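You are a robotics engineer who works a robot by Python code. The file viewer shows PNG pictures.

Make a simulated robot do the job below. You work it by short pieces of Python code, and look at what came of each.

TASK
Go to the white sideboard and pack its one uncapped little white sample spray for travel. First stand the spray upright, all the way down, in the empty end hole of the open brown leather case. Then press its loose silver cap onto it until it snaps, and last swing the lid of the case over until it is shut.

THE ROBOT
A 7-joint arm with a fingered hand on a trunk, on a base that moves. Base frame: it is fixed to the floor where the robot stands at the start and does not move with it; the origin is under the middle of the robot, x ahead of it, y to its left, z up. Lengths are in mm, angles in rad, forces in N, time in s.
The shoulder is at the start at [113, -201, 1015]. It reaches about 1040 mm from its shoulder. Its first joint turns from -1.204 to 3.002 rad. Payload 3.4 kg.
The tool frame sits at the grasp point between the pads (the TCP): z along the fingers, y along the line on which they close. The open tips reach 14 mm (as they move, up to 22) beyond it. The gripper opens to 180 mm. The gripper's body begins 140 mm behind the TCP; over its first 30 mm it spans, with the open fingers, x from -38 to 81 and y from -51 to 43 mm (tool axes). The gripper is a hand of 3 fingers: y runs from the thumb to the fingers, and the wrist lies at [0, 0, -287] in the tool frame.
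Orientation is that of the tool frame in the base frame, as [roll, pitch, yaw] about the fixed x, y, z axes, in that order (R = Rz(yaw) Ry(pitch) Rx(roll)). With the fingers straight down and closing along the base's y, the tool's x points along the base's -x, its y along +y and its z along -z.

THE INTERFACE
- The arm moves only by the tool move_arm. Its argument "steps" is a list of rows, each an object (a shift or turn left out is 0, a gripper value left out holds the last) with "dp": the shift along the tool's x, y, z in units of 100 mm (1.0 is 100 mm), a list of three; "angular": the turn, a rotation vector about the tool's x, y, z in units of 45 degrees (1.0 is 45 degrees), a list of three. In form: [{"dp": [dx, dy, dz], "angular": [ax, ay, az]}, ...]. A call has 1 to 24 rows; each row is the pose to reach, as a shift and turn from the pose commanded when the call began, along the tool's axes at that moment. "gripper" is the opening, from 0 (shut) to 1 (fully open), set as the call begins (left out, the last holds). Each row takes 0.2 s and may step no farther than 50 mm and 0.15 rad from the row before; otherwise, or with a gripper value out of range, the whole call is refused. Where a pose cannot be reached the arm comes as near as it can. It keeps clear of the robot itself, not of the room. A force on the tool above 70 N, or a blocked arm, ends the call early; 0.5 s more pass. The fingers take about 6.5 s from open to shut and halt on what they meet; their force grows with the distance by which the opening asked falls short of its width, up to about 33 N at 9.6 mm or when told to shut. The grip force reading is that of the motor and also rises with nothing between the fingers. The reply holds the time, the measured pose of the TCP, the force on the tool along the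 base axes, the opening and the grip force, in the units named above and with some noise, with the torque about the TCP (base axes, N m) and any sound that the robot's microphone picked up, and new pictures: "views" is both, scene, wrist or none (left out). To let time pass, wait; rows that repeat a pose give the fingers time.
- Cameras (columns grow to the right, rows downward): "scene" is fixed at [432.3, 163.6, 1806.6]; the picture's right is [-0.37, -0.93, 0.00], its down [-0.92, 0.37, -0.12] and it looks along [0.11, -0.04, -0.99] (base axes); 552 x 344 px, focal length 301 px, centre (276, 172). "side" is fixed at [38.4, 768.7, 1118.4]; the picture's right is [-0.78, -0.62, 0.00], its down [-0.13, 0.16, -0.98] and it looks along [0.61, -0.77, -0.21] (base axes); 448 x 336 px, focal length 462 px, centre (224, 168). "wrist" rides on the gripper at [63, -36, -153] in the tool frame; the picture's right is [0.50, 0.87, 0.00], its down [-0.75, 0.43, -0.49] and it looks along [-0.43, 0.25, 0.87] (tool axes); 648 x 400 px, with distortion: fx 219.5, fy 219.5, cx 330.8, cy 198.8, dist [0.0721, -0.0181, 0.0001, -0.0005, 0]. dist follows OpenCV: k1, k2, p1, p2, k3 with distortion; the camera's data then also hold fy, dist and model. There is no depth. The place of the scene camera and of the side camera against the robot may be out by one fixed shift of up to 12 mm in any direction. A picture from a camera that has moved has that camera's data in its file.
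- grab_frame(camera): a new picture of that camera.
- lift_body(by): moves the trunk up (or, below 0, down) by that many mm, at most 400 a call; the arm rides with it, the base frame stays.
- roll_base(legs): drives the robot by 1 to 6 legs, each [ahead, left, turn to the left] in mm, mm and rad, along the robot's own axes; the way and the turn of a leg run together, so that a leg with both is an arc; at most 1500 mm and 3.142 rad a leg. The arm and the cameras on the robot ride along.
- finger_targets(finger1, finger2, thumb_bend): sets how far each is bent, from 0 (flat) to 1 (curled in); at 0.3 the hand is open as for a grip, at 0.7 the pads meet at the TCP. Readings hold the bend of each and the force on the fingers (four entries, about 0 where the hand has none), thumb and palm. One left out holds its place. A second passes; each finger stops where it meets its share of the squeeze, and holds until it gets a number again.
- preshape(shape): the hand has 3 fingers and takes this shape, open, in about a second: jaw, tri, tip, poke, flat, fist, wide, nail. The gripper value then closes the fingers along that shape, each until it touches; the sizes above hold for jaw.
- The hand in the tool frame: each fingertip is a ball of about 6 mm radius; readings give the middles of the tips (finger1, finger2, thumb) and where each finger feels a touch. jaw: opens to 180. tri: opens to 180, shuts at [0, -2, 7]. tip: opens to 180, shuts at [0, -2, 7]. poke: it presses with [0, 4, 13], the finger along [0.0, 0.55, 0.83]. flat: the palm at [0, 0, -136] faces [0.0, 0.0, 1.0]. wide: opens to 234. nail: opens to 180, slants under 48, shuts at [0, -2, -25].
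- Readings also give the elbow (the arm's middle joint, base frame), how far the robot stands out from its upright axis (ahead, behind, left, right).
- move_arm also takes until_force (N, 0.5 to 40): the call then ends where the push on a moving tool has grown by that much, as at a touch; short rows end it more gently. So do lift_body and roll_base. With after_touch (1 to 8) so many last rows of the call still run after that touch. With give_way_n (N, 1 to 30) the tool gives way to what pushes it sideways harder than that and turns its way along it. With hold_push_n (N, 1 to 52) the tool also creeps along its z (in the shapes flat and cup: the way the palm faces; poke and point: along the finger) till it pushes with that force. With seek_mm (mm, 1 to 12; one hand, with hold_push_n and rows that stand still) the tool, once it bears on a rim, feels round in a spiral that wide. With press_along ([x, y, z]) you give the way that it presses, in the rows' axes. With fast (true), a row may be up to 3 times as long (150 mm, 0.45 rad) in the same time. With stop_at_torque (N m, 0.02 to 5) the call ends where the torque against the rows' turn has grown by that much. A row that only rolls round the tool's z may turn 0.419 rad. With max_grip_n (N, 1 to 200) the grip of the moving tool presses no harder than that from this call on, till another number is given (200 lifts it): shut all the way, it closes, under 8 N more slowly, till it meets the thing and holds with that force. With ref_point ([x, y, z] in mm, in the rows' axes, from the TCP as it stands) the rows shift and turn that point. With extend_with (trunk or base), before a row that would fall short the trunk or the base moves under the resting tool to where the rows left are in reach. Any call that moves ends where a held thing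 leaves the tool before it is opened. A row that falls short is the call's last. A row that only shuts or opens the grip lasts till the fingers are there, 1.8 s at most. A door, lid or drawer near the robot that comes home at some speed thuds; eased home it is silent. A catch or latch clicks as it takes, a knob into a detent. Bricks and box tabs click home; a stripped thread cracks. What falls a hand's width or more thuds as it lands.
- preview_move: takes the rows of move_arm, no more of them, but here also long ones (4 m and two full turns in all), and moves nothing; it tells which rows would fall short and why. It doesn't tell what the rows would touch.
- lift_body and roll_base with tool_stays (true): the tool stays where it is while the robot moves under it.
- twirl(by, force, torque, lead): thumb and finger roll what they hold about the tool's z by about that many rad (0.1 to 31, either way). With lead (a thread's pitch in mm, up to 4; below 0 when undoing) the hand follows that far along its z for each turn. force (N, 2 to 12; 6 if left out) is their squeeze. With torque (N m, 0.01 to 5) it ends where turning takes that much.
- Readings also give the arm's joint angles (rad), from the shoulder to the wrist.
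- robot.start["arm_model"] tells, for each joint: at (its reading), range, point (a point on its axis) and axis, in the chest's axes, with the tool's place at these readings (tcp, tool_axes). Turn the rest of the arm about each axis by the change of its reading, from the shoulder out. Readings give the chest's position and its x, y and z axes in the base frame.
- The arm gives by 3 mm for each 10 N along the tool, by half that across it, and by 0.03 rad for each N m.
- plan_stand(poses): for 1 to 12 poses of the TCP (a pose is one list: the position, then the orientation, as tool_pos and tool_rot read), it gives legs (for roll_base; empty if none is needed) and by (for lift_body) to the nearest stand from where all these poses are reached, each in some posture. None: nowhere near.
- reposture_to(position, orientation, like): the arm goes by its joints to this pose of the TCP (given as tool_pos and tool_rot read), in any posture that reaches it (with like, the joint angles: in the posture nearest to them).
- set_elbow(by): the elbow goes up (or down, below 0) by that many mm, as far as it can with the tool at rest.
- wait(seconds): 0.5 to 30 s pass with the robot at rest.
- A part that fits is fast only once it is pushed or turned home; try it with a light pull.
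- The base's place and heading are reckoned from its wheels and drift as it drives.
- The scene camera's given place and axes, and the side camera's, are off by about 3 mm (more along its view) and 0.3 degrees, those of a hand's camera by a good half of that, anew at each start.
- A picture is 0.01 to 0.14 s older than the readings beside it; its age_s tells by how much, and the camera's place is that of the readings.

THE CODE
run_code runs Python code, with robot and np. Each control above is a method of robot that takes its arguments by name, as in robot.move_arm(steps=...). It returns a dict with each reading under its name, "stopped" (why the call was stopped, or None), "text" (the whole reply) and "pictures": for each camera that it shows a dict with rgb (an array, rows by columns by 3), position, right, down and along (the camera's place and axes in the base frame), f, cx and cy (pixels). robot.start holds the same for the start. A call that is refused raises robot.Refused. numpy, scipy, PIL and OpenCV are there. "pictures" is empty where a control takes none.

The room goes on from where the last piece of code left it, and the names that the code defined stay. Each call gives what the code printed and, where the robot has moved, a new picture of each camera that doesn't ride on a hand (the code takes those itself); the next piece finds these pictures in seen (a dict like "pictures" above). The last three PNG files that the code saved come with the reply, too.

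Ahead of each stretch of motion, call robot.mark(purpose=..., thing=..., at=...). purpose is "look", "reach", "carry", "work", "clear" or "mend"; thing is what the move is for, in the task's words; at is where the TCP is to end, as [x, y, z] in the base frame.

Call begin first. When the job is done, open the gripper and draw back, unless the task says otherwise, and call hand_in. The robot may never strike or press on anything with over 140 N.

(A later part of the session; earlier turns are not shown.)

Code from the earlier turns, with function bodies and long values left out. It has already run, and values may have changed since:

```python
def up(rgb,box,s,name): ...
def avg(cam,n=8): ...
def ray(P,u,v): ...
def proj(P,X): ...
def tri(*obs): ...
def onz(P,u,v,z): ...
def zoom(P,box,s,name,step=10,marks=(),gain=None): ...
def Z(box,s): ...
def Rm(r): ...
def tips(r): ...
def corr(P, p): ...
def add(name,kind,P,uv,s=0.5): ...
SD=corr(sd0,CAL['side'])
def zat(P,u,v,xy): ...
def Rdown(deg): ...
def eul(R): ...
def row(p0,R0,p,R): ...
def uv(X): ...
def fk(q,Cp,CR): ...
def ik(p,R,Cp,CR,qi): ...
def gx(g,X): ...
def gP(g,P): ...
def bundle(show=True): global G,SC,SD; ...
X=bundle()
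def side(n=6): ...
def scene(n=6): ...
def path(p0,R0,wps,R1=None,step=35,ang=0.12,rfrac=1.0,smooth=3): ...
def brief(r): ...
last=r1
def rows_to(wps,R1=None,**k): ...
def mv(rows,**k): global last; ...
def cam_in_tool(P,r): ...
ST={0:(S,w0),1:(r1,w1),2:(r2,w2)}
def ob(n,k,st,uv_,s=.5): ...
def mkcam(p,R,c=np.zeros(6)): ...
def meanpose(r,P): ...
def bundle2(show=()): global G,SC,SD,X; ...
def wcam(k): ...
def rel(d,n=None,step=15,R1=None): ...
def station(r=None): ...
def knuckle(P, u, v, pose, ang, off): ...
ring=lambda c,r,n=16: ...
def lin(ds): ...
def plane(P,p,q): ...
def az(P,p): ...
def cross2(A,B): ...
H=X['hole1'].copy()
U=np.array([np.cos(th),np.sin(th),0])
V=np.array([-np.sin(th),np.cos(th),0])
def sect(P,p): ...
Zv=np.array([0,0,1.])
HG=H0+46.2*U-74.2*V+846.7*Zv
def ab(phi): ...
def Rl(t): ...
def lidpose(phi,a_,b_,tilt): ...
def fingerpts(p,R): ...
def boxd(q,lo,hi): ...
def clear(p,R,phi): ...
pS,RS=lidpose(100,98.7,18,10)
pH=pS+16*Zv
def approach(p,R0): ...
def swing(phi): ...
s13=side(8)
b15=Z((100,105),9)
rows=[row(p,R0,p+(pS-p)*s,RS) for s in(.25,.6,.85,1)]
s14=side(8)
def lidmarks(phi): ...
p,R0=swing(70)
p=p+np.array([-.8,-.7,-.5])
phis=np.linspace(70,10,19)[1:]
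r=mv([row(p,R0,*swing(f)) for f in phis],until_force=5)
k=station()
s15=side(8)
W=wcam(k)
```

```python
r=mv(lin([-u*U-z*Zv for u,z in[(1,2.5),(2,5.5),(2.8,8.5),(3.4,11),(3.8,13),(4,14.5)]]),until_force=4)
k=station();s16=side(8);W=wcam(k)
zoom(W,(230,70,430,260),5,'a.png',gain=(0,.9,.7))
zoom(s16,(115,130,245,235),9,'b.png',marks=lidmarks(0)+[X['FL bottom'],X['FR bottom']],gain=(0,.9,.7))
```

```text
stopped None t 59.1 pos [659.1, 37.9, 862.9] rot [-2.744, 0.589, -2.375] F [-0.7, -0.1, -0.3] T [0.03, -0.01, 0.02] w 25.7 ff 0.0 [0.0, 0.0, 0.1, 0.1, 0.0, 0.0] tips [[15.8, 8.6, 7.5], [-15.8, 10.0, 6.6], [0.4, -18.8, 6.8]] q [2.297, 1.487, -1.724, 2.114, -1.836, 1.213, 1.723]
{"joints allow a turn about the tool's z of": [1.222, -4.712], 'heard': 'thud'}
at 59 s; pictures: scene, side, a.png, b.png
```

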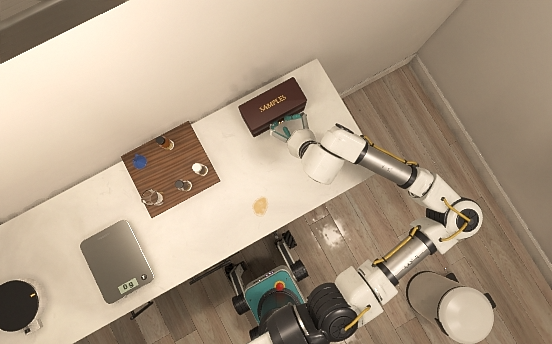

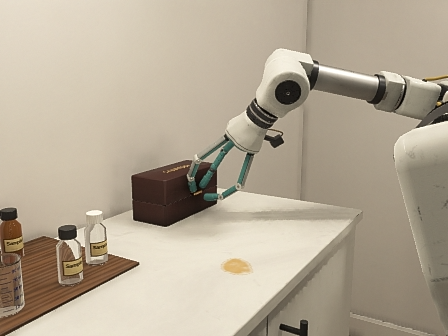

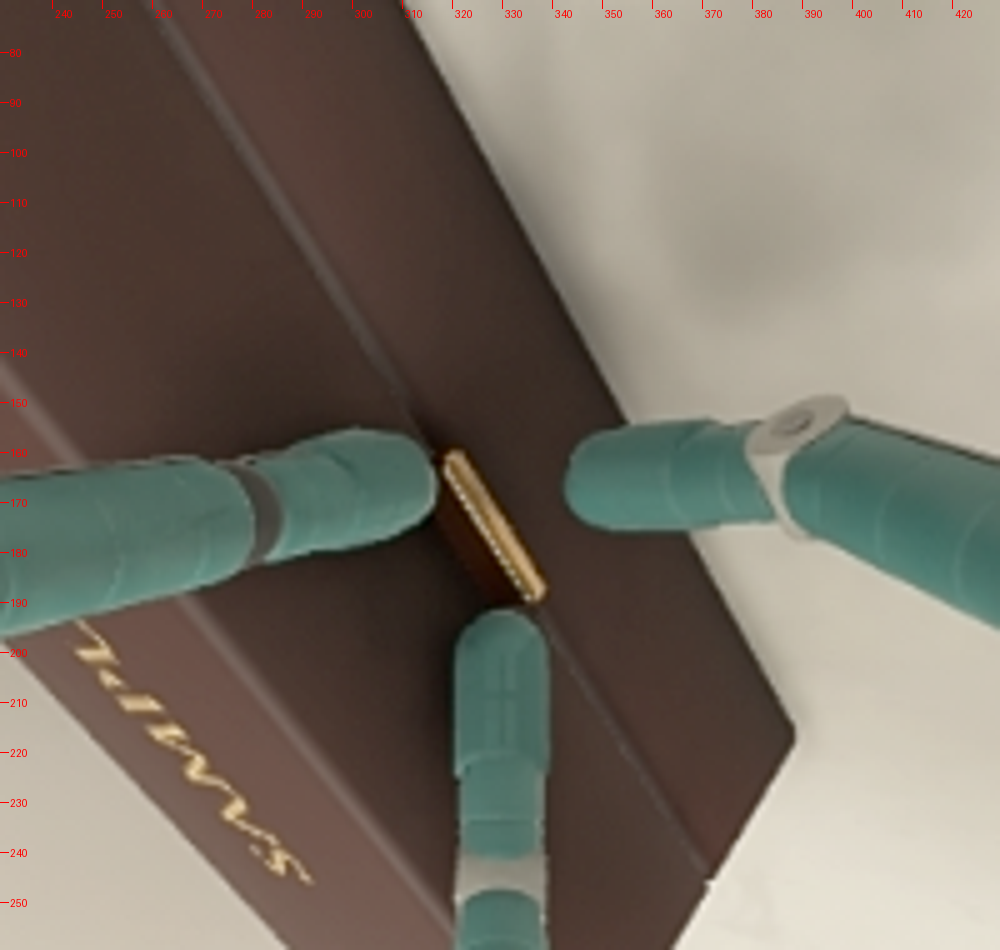

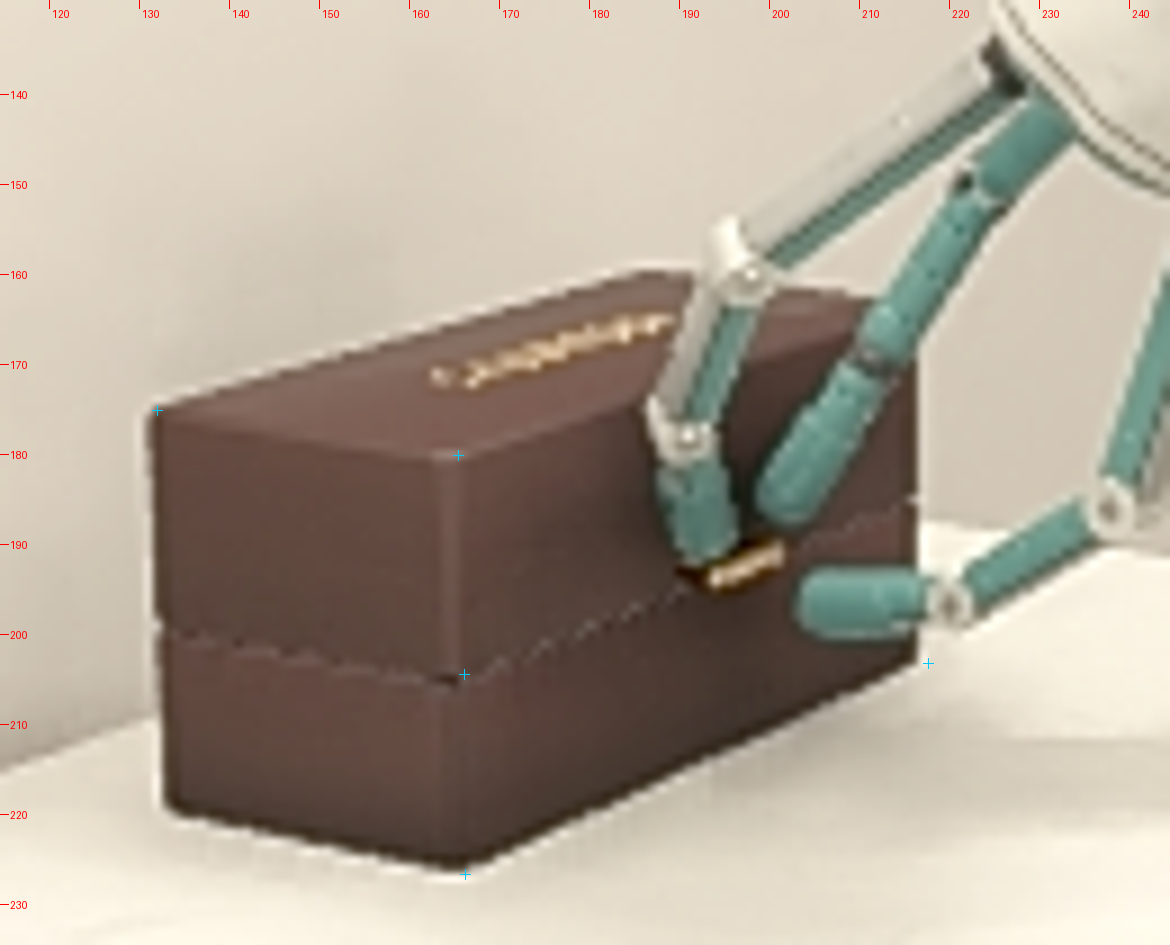

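```python
p=np.array(last['tool_pos']);e=p-105*U+150*Zv
robot.mark(purpose='clear',thing='shut leather case',at=e.round().tolist())
rows=rows_to([p-45*U+35*Zv,e],Rl(15),step=14)
print(len(rows),robot.preview_move(steps=rows)['text'])
r=mv(rows,gripper=1.0,max_grip_n=200)
s17=side(8);c17=scene(8);k=station()
zoom(s17,(0,130,280,336),5,'a.png',gain=(0,1,.8),step=20)
zoom(c17,(100,40,340,240),5,'b.png',marks=[X[n] for n in('wb','bb','tray FR','tray FL','FL bottom','FR bottom')],step=20)
zoom(wcam(k),(0,0,648,400),2,'c.png',step=50)
```

```text
18 every row is in reach
fingertips at the last pose, as now bent (base frame): [[540.0, 21.0, 1001.0], [563.0, 41.0, 1008.0], [568.0, 8.0, 1008.0]]
stopped None t 63.4 pos [555.7, 23.0, 1013.0] rot [-3.012, 0.23, -2.473] F [0.2, 0.1, -0.2] T [0.01, 0.0, 0.01] w 180.1 ff 0.0 [0.0, 0.0, 0.0, 0.0, 0.0, 0.0] tips [[84.4, 47.4, 7.6], [-84.5, 49.0, 8.2], [0.4, -96.5, 6.8]] q [2.557, 1.283, -1.588, 1.822, -1.358, 1.899, 1.614]
{"joints allow a turn about the tool's z of": [1.396, -4.538]}
at 63 s; pictures: scene, side, a.png, b.png, c.png
```

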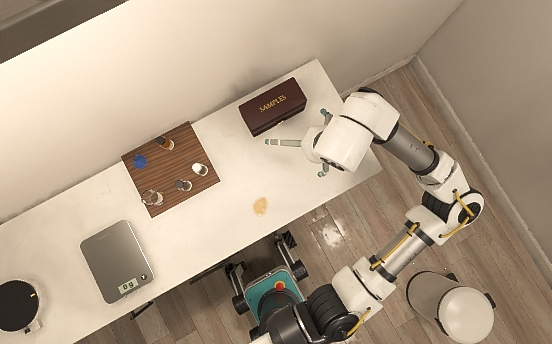

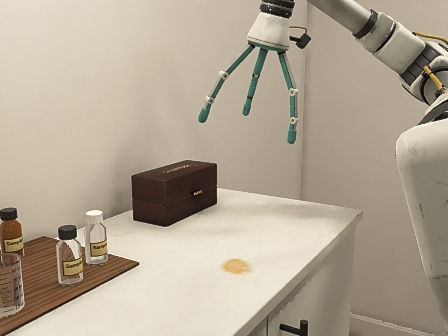

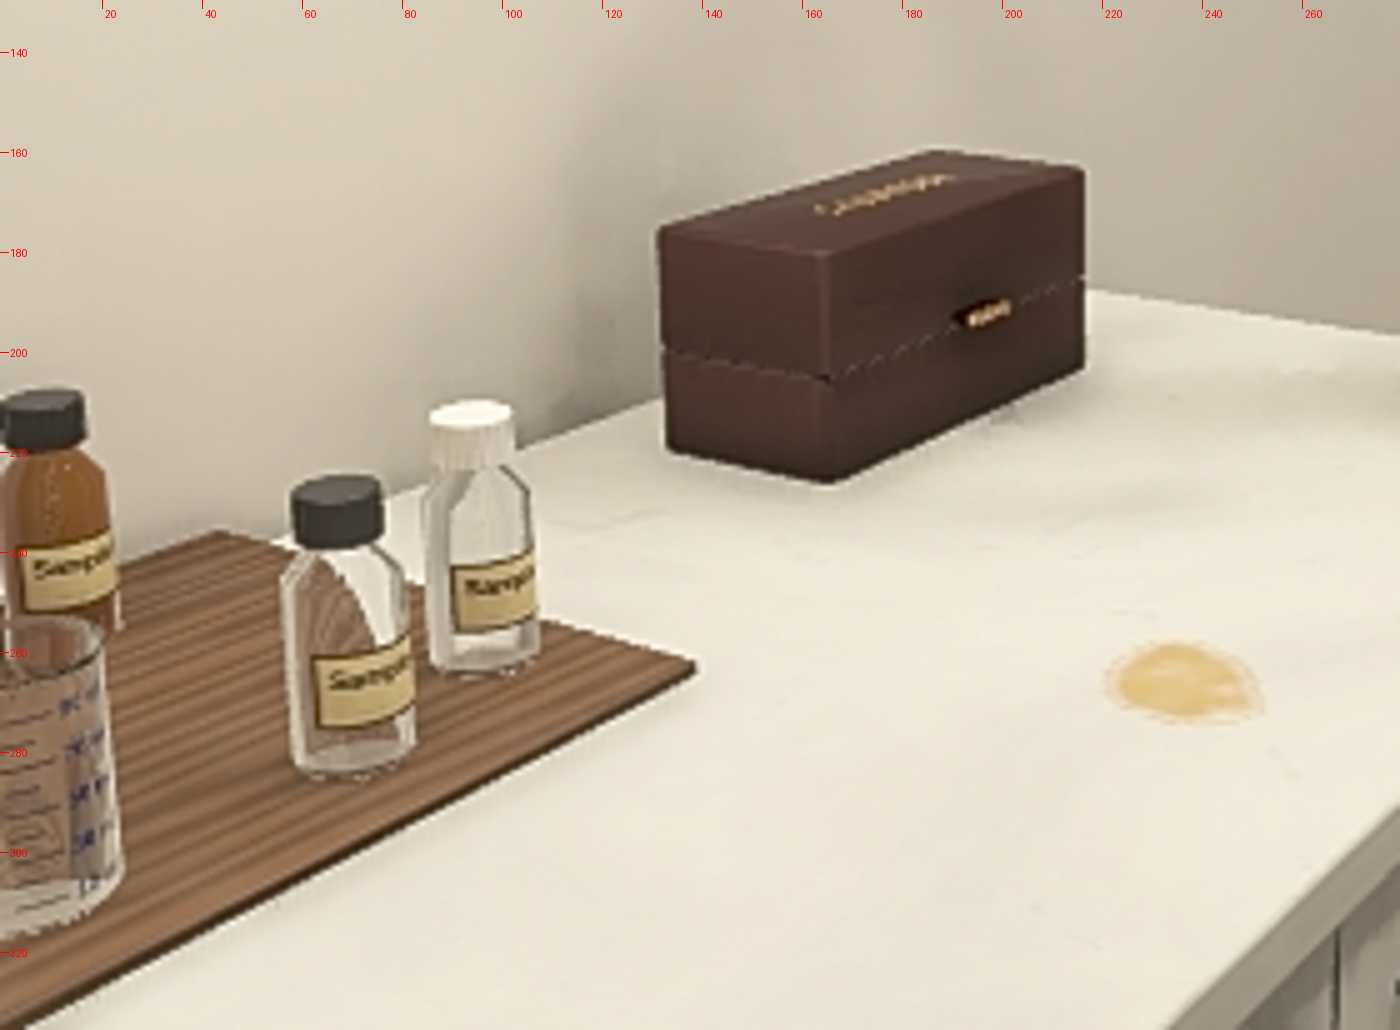

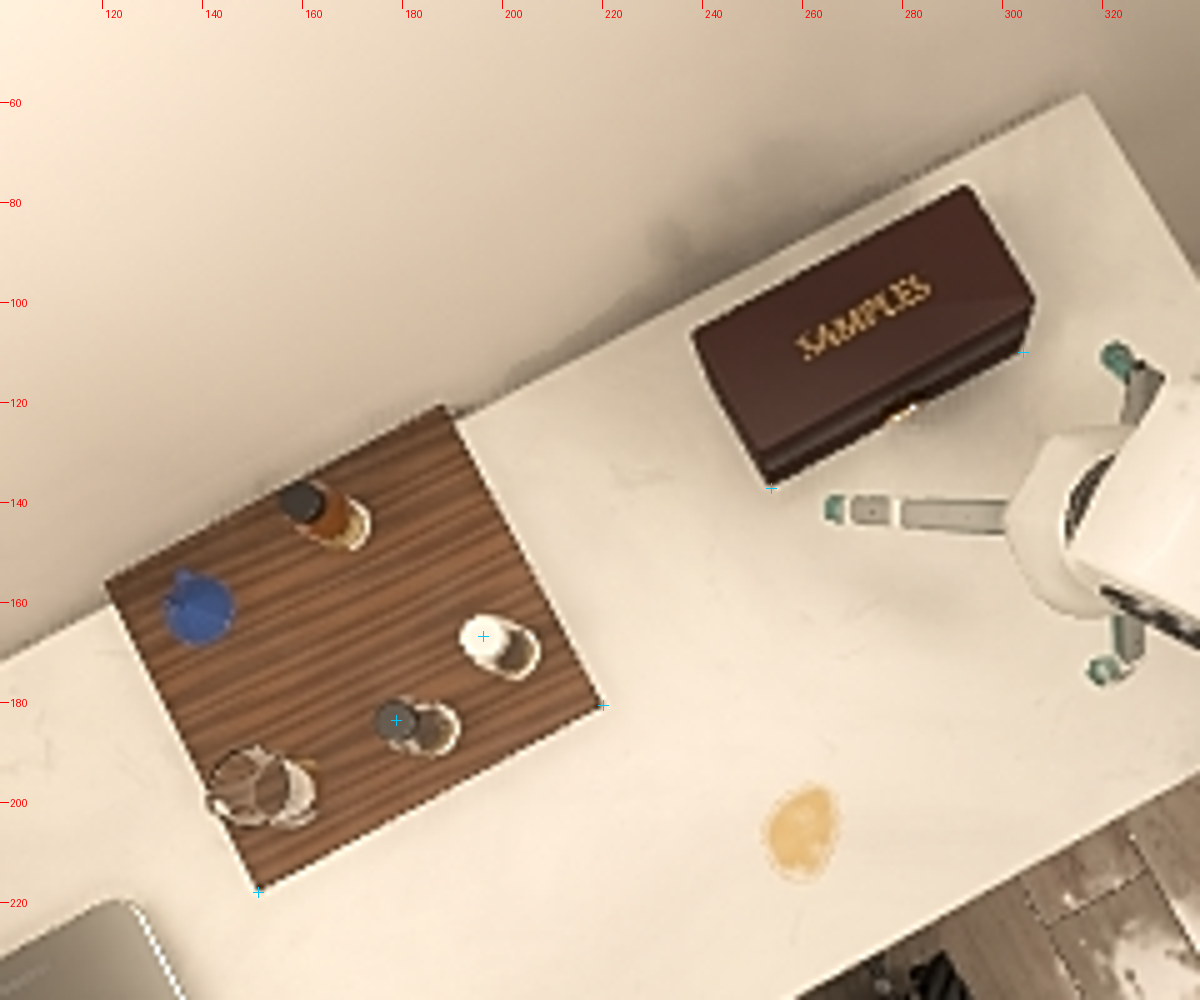

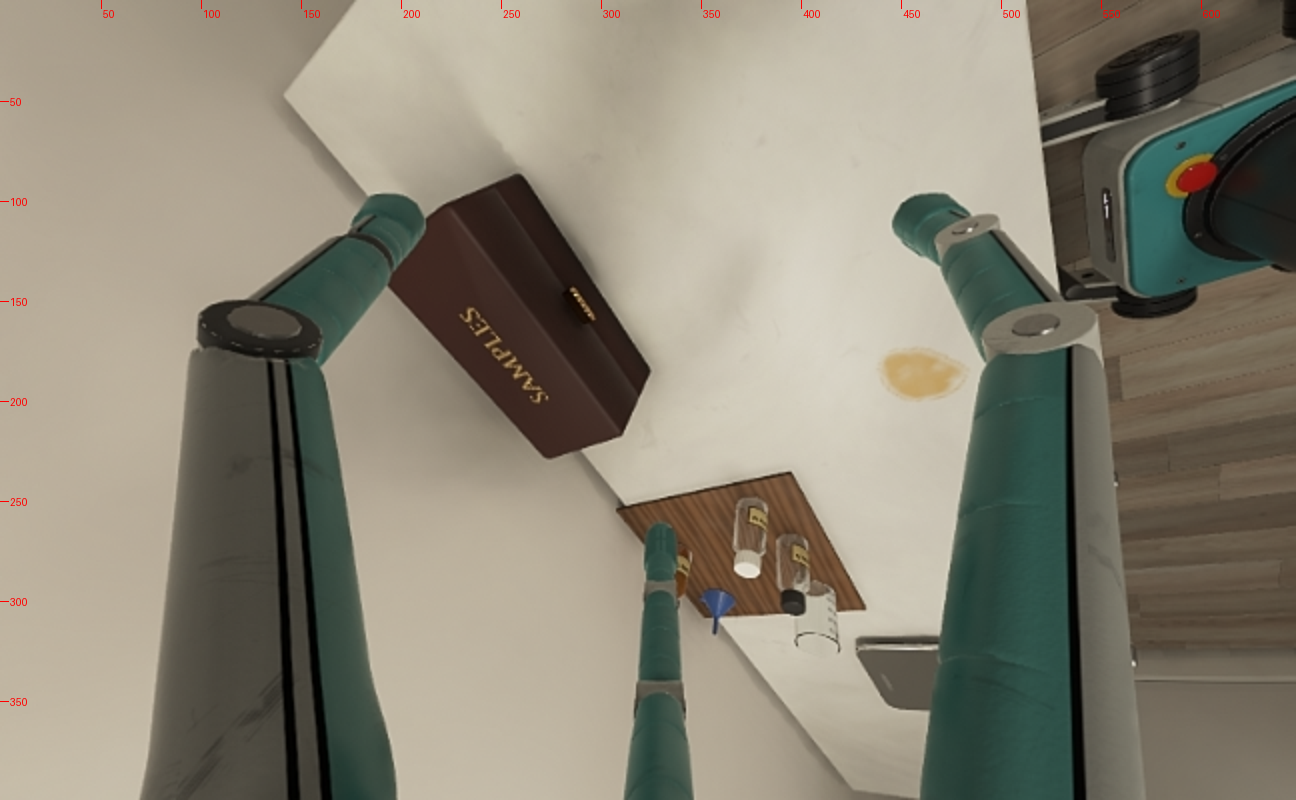

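Request:
hand_in()

```text
Handed in.
```

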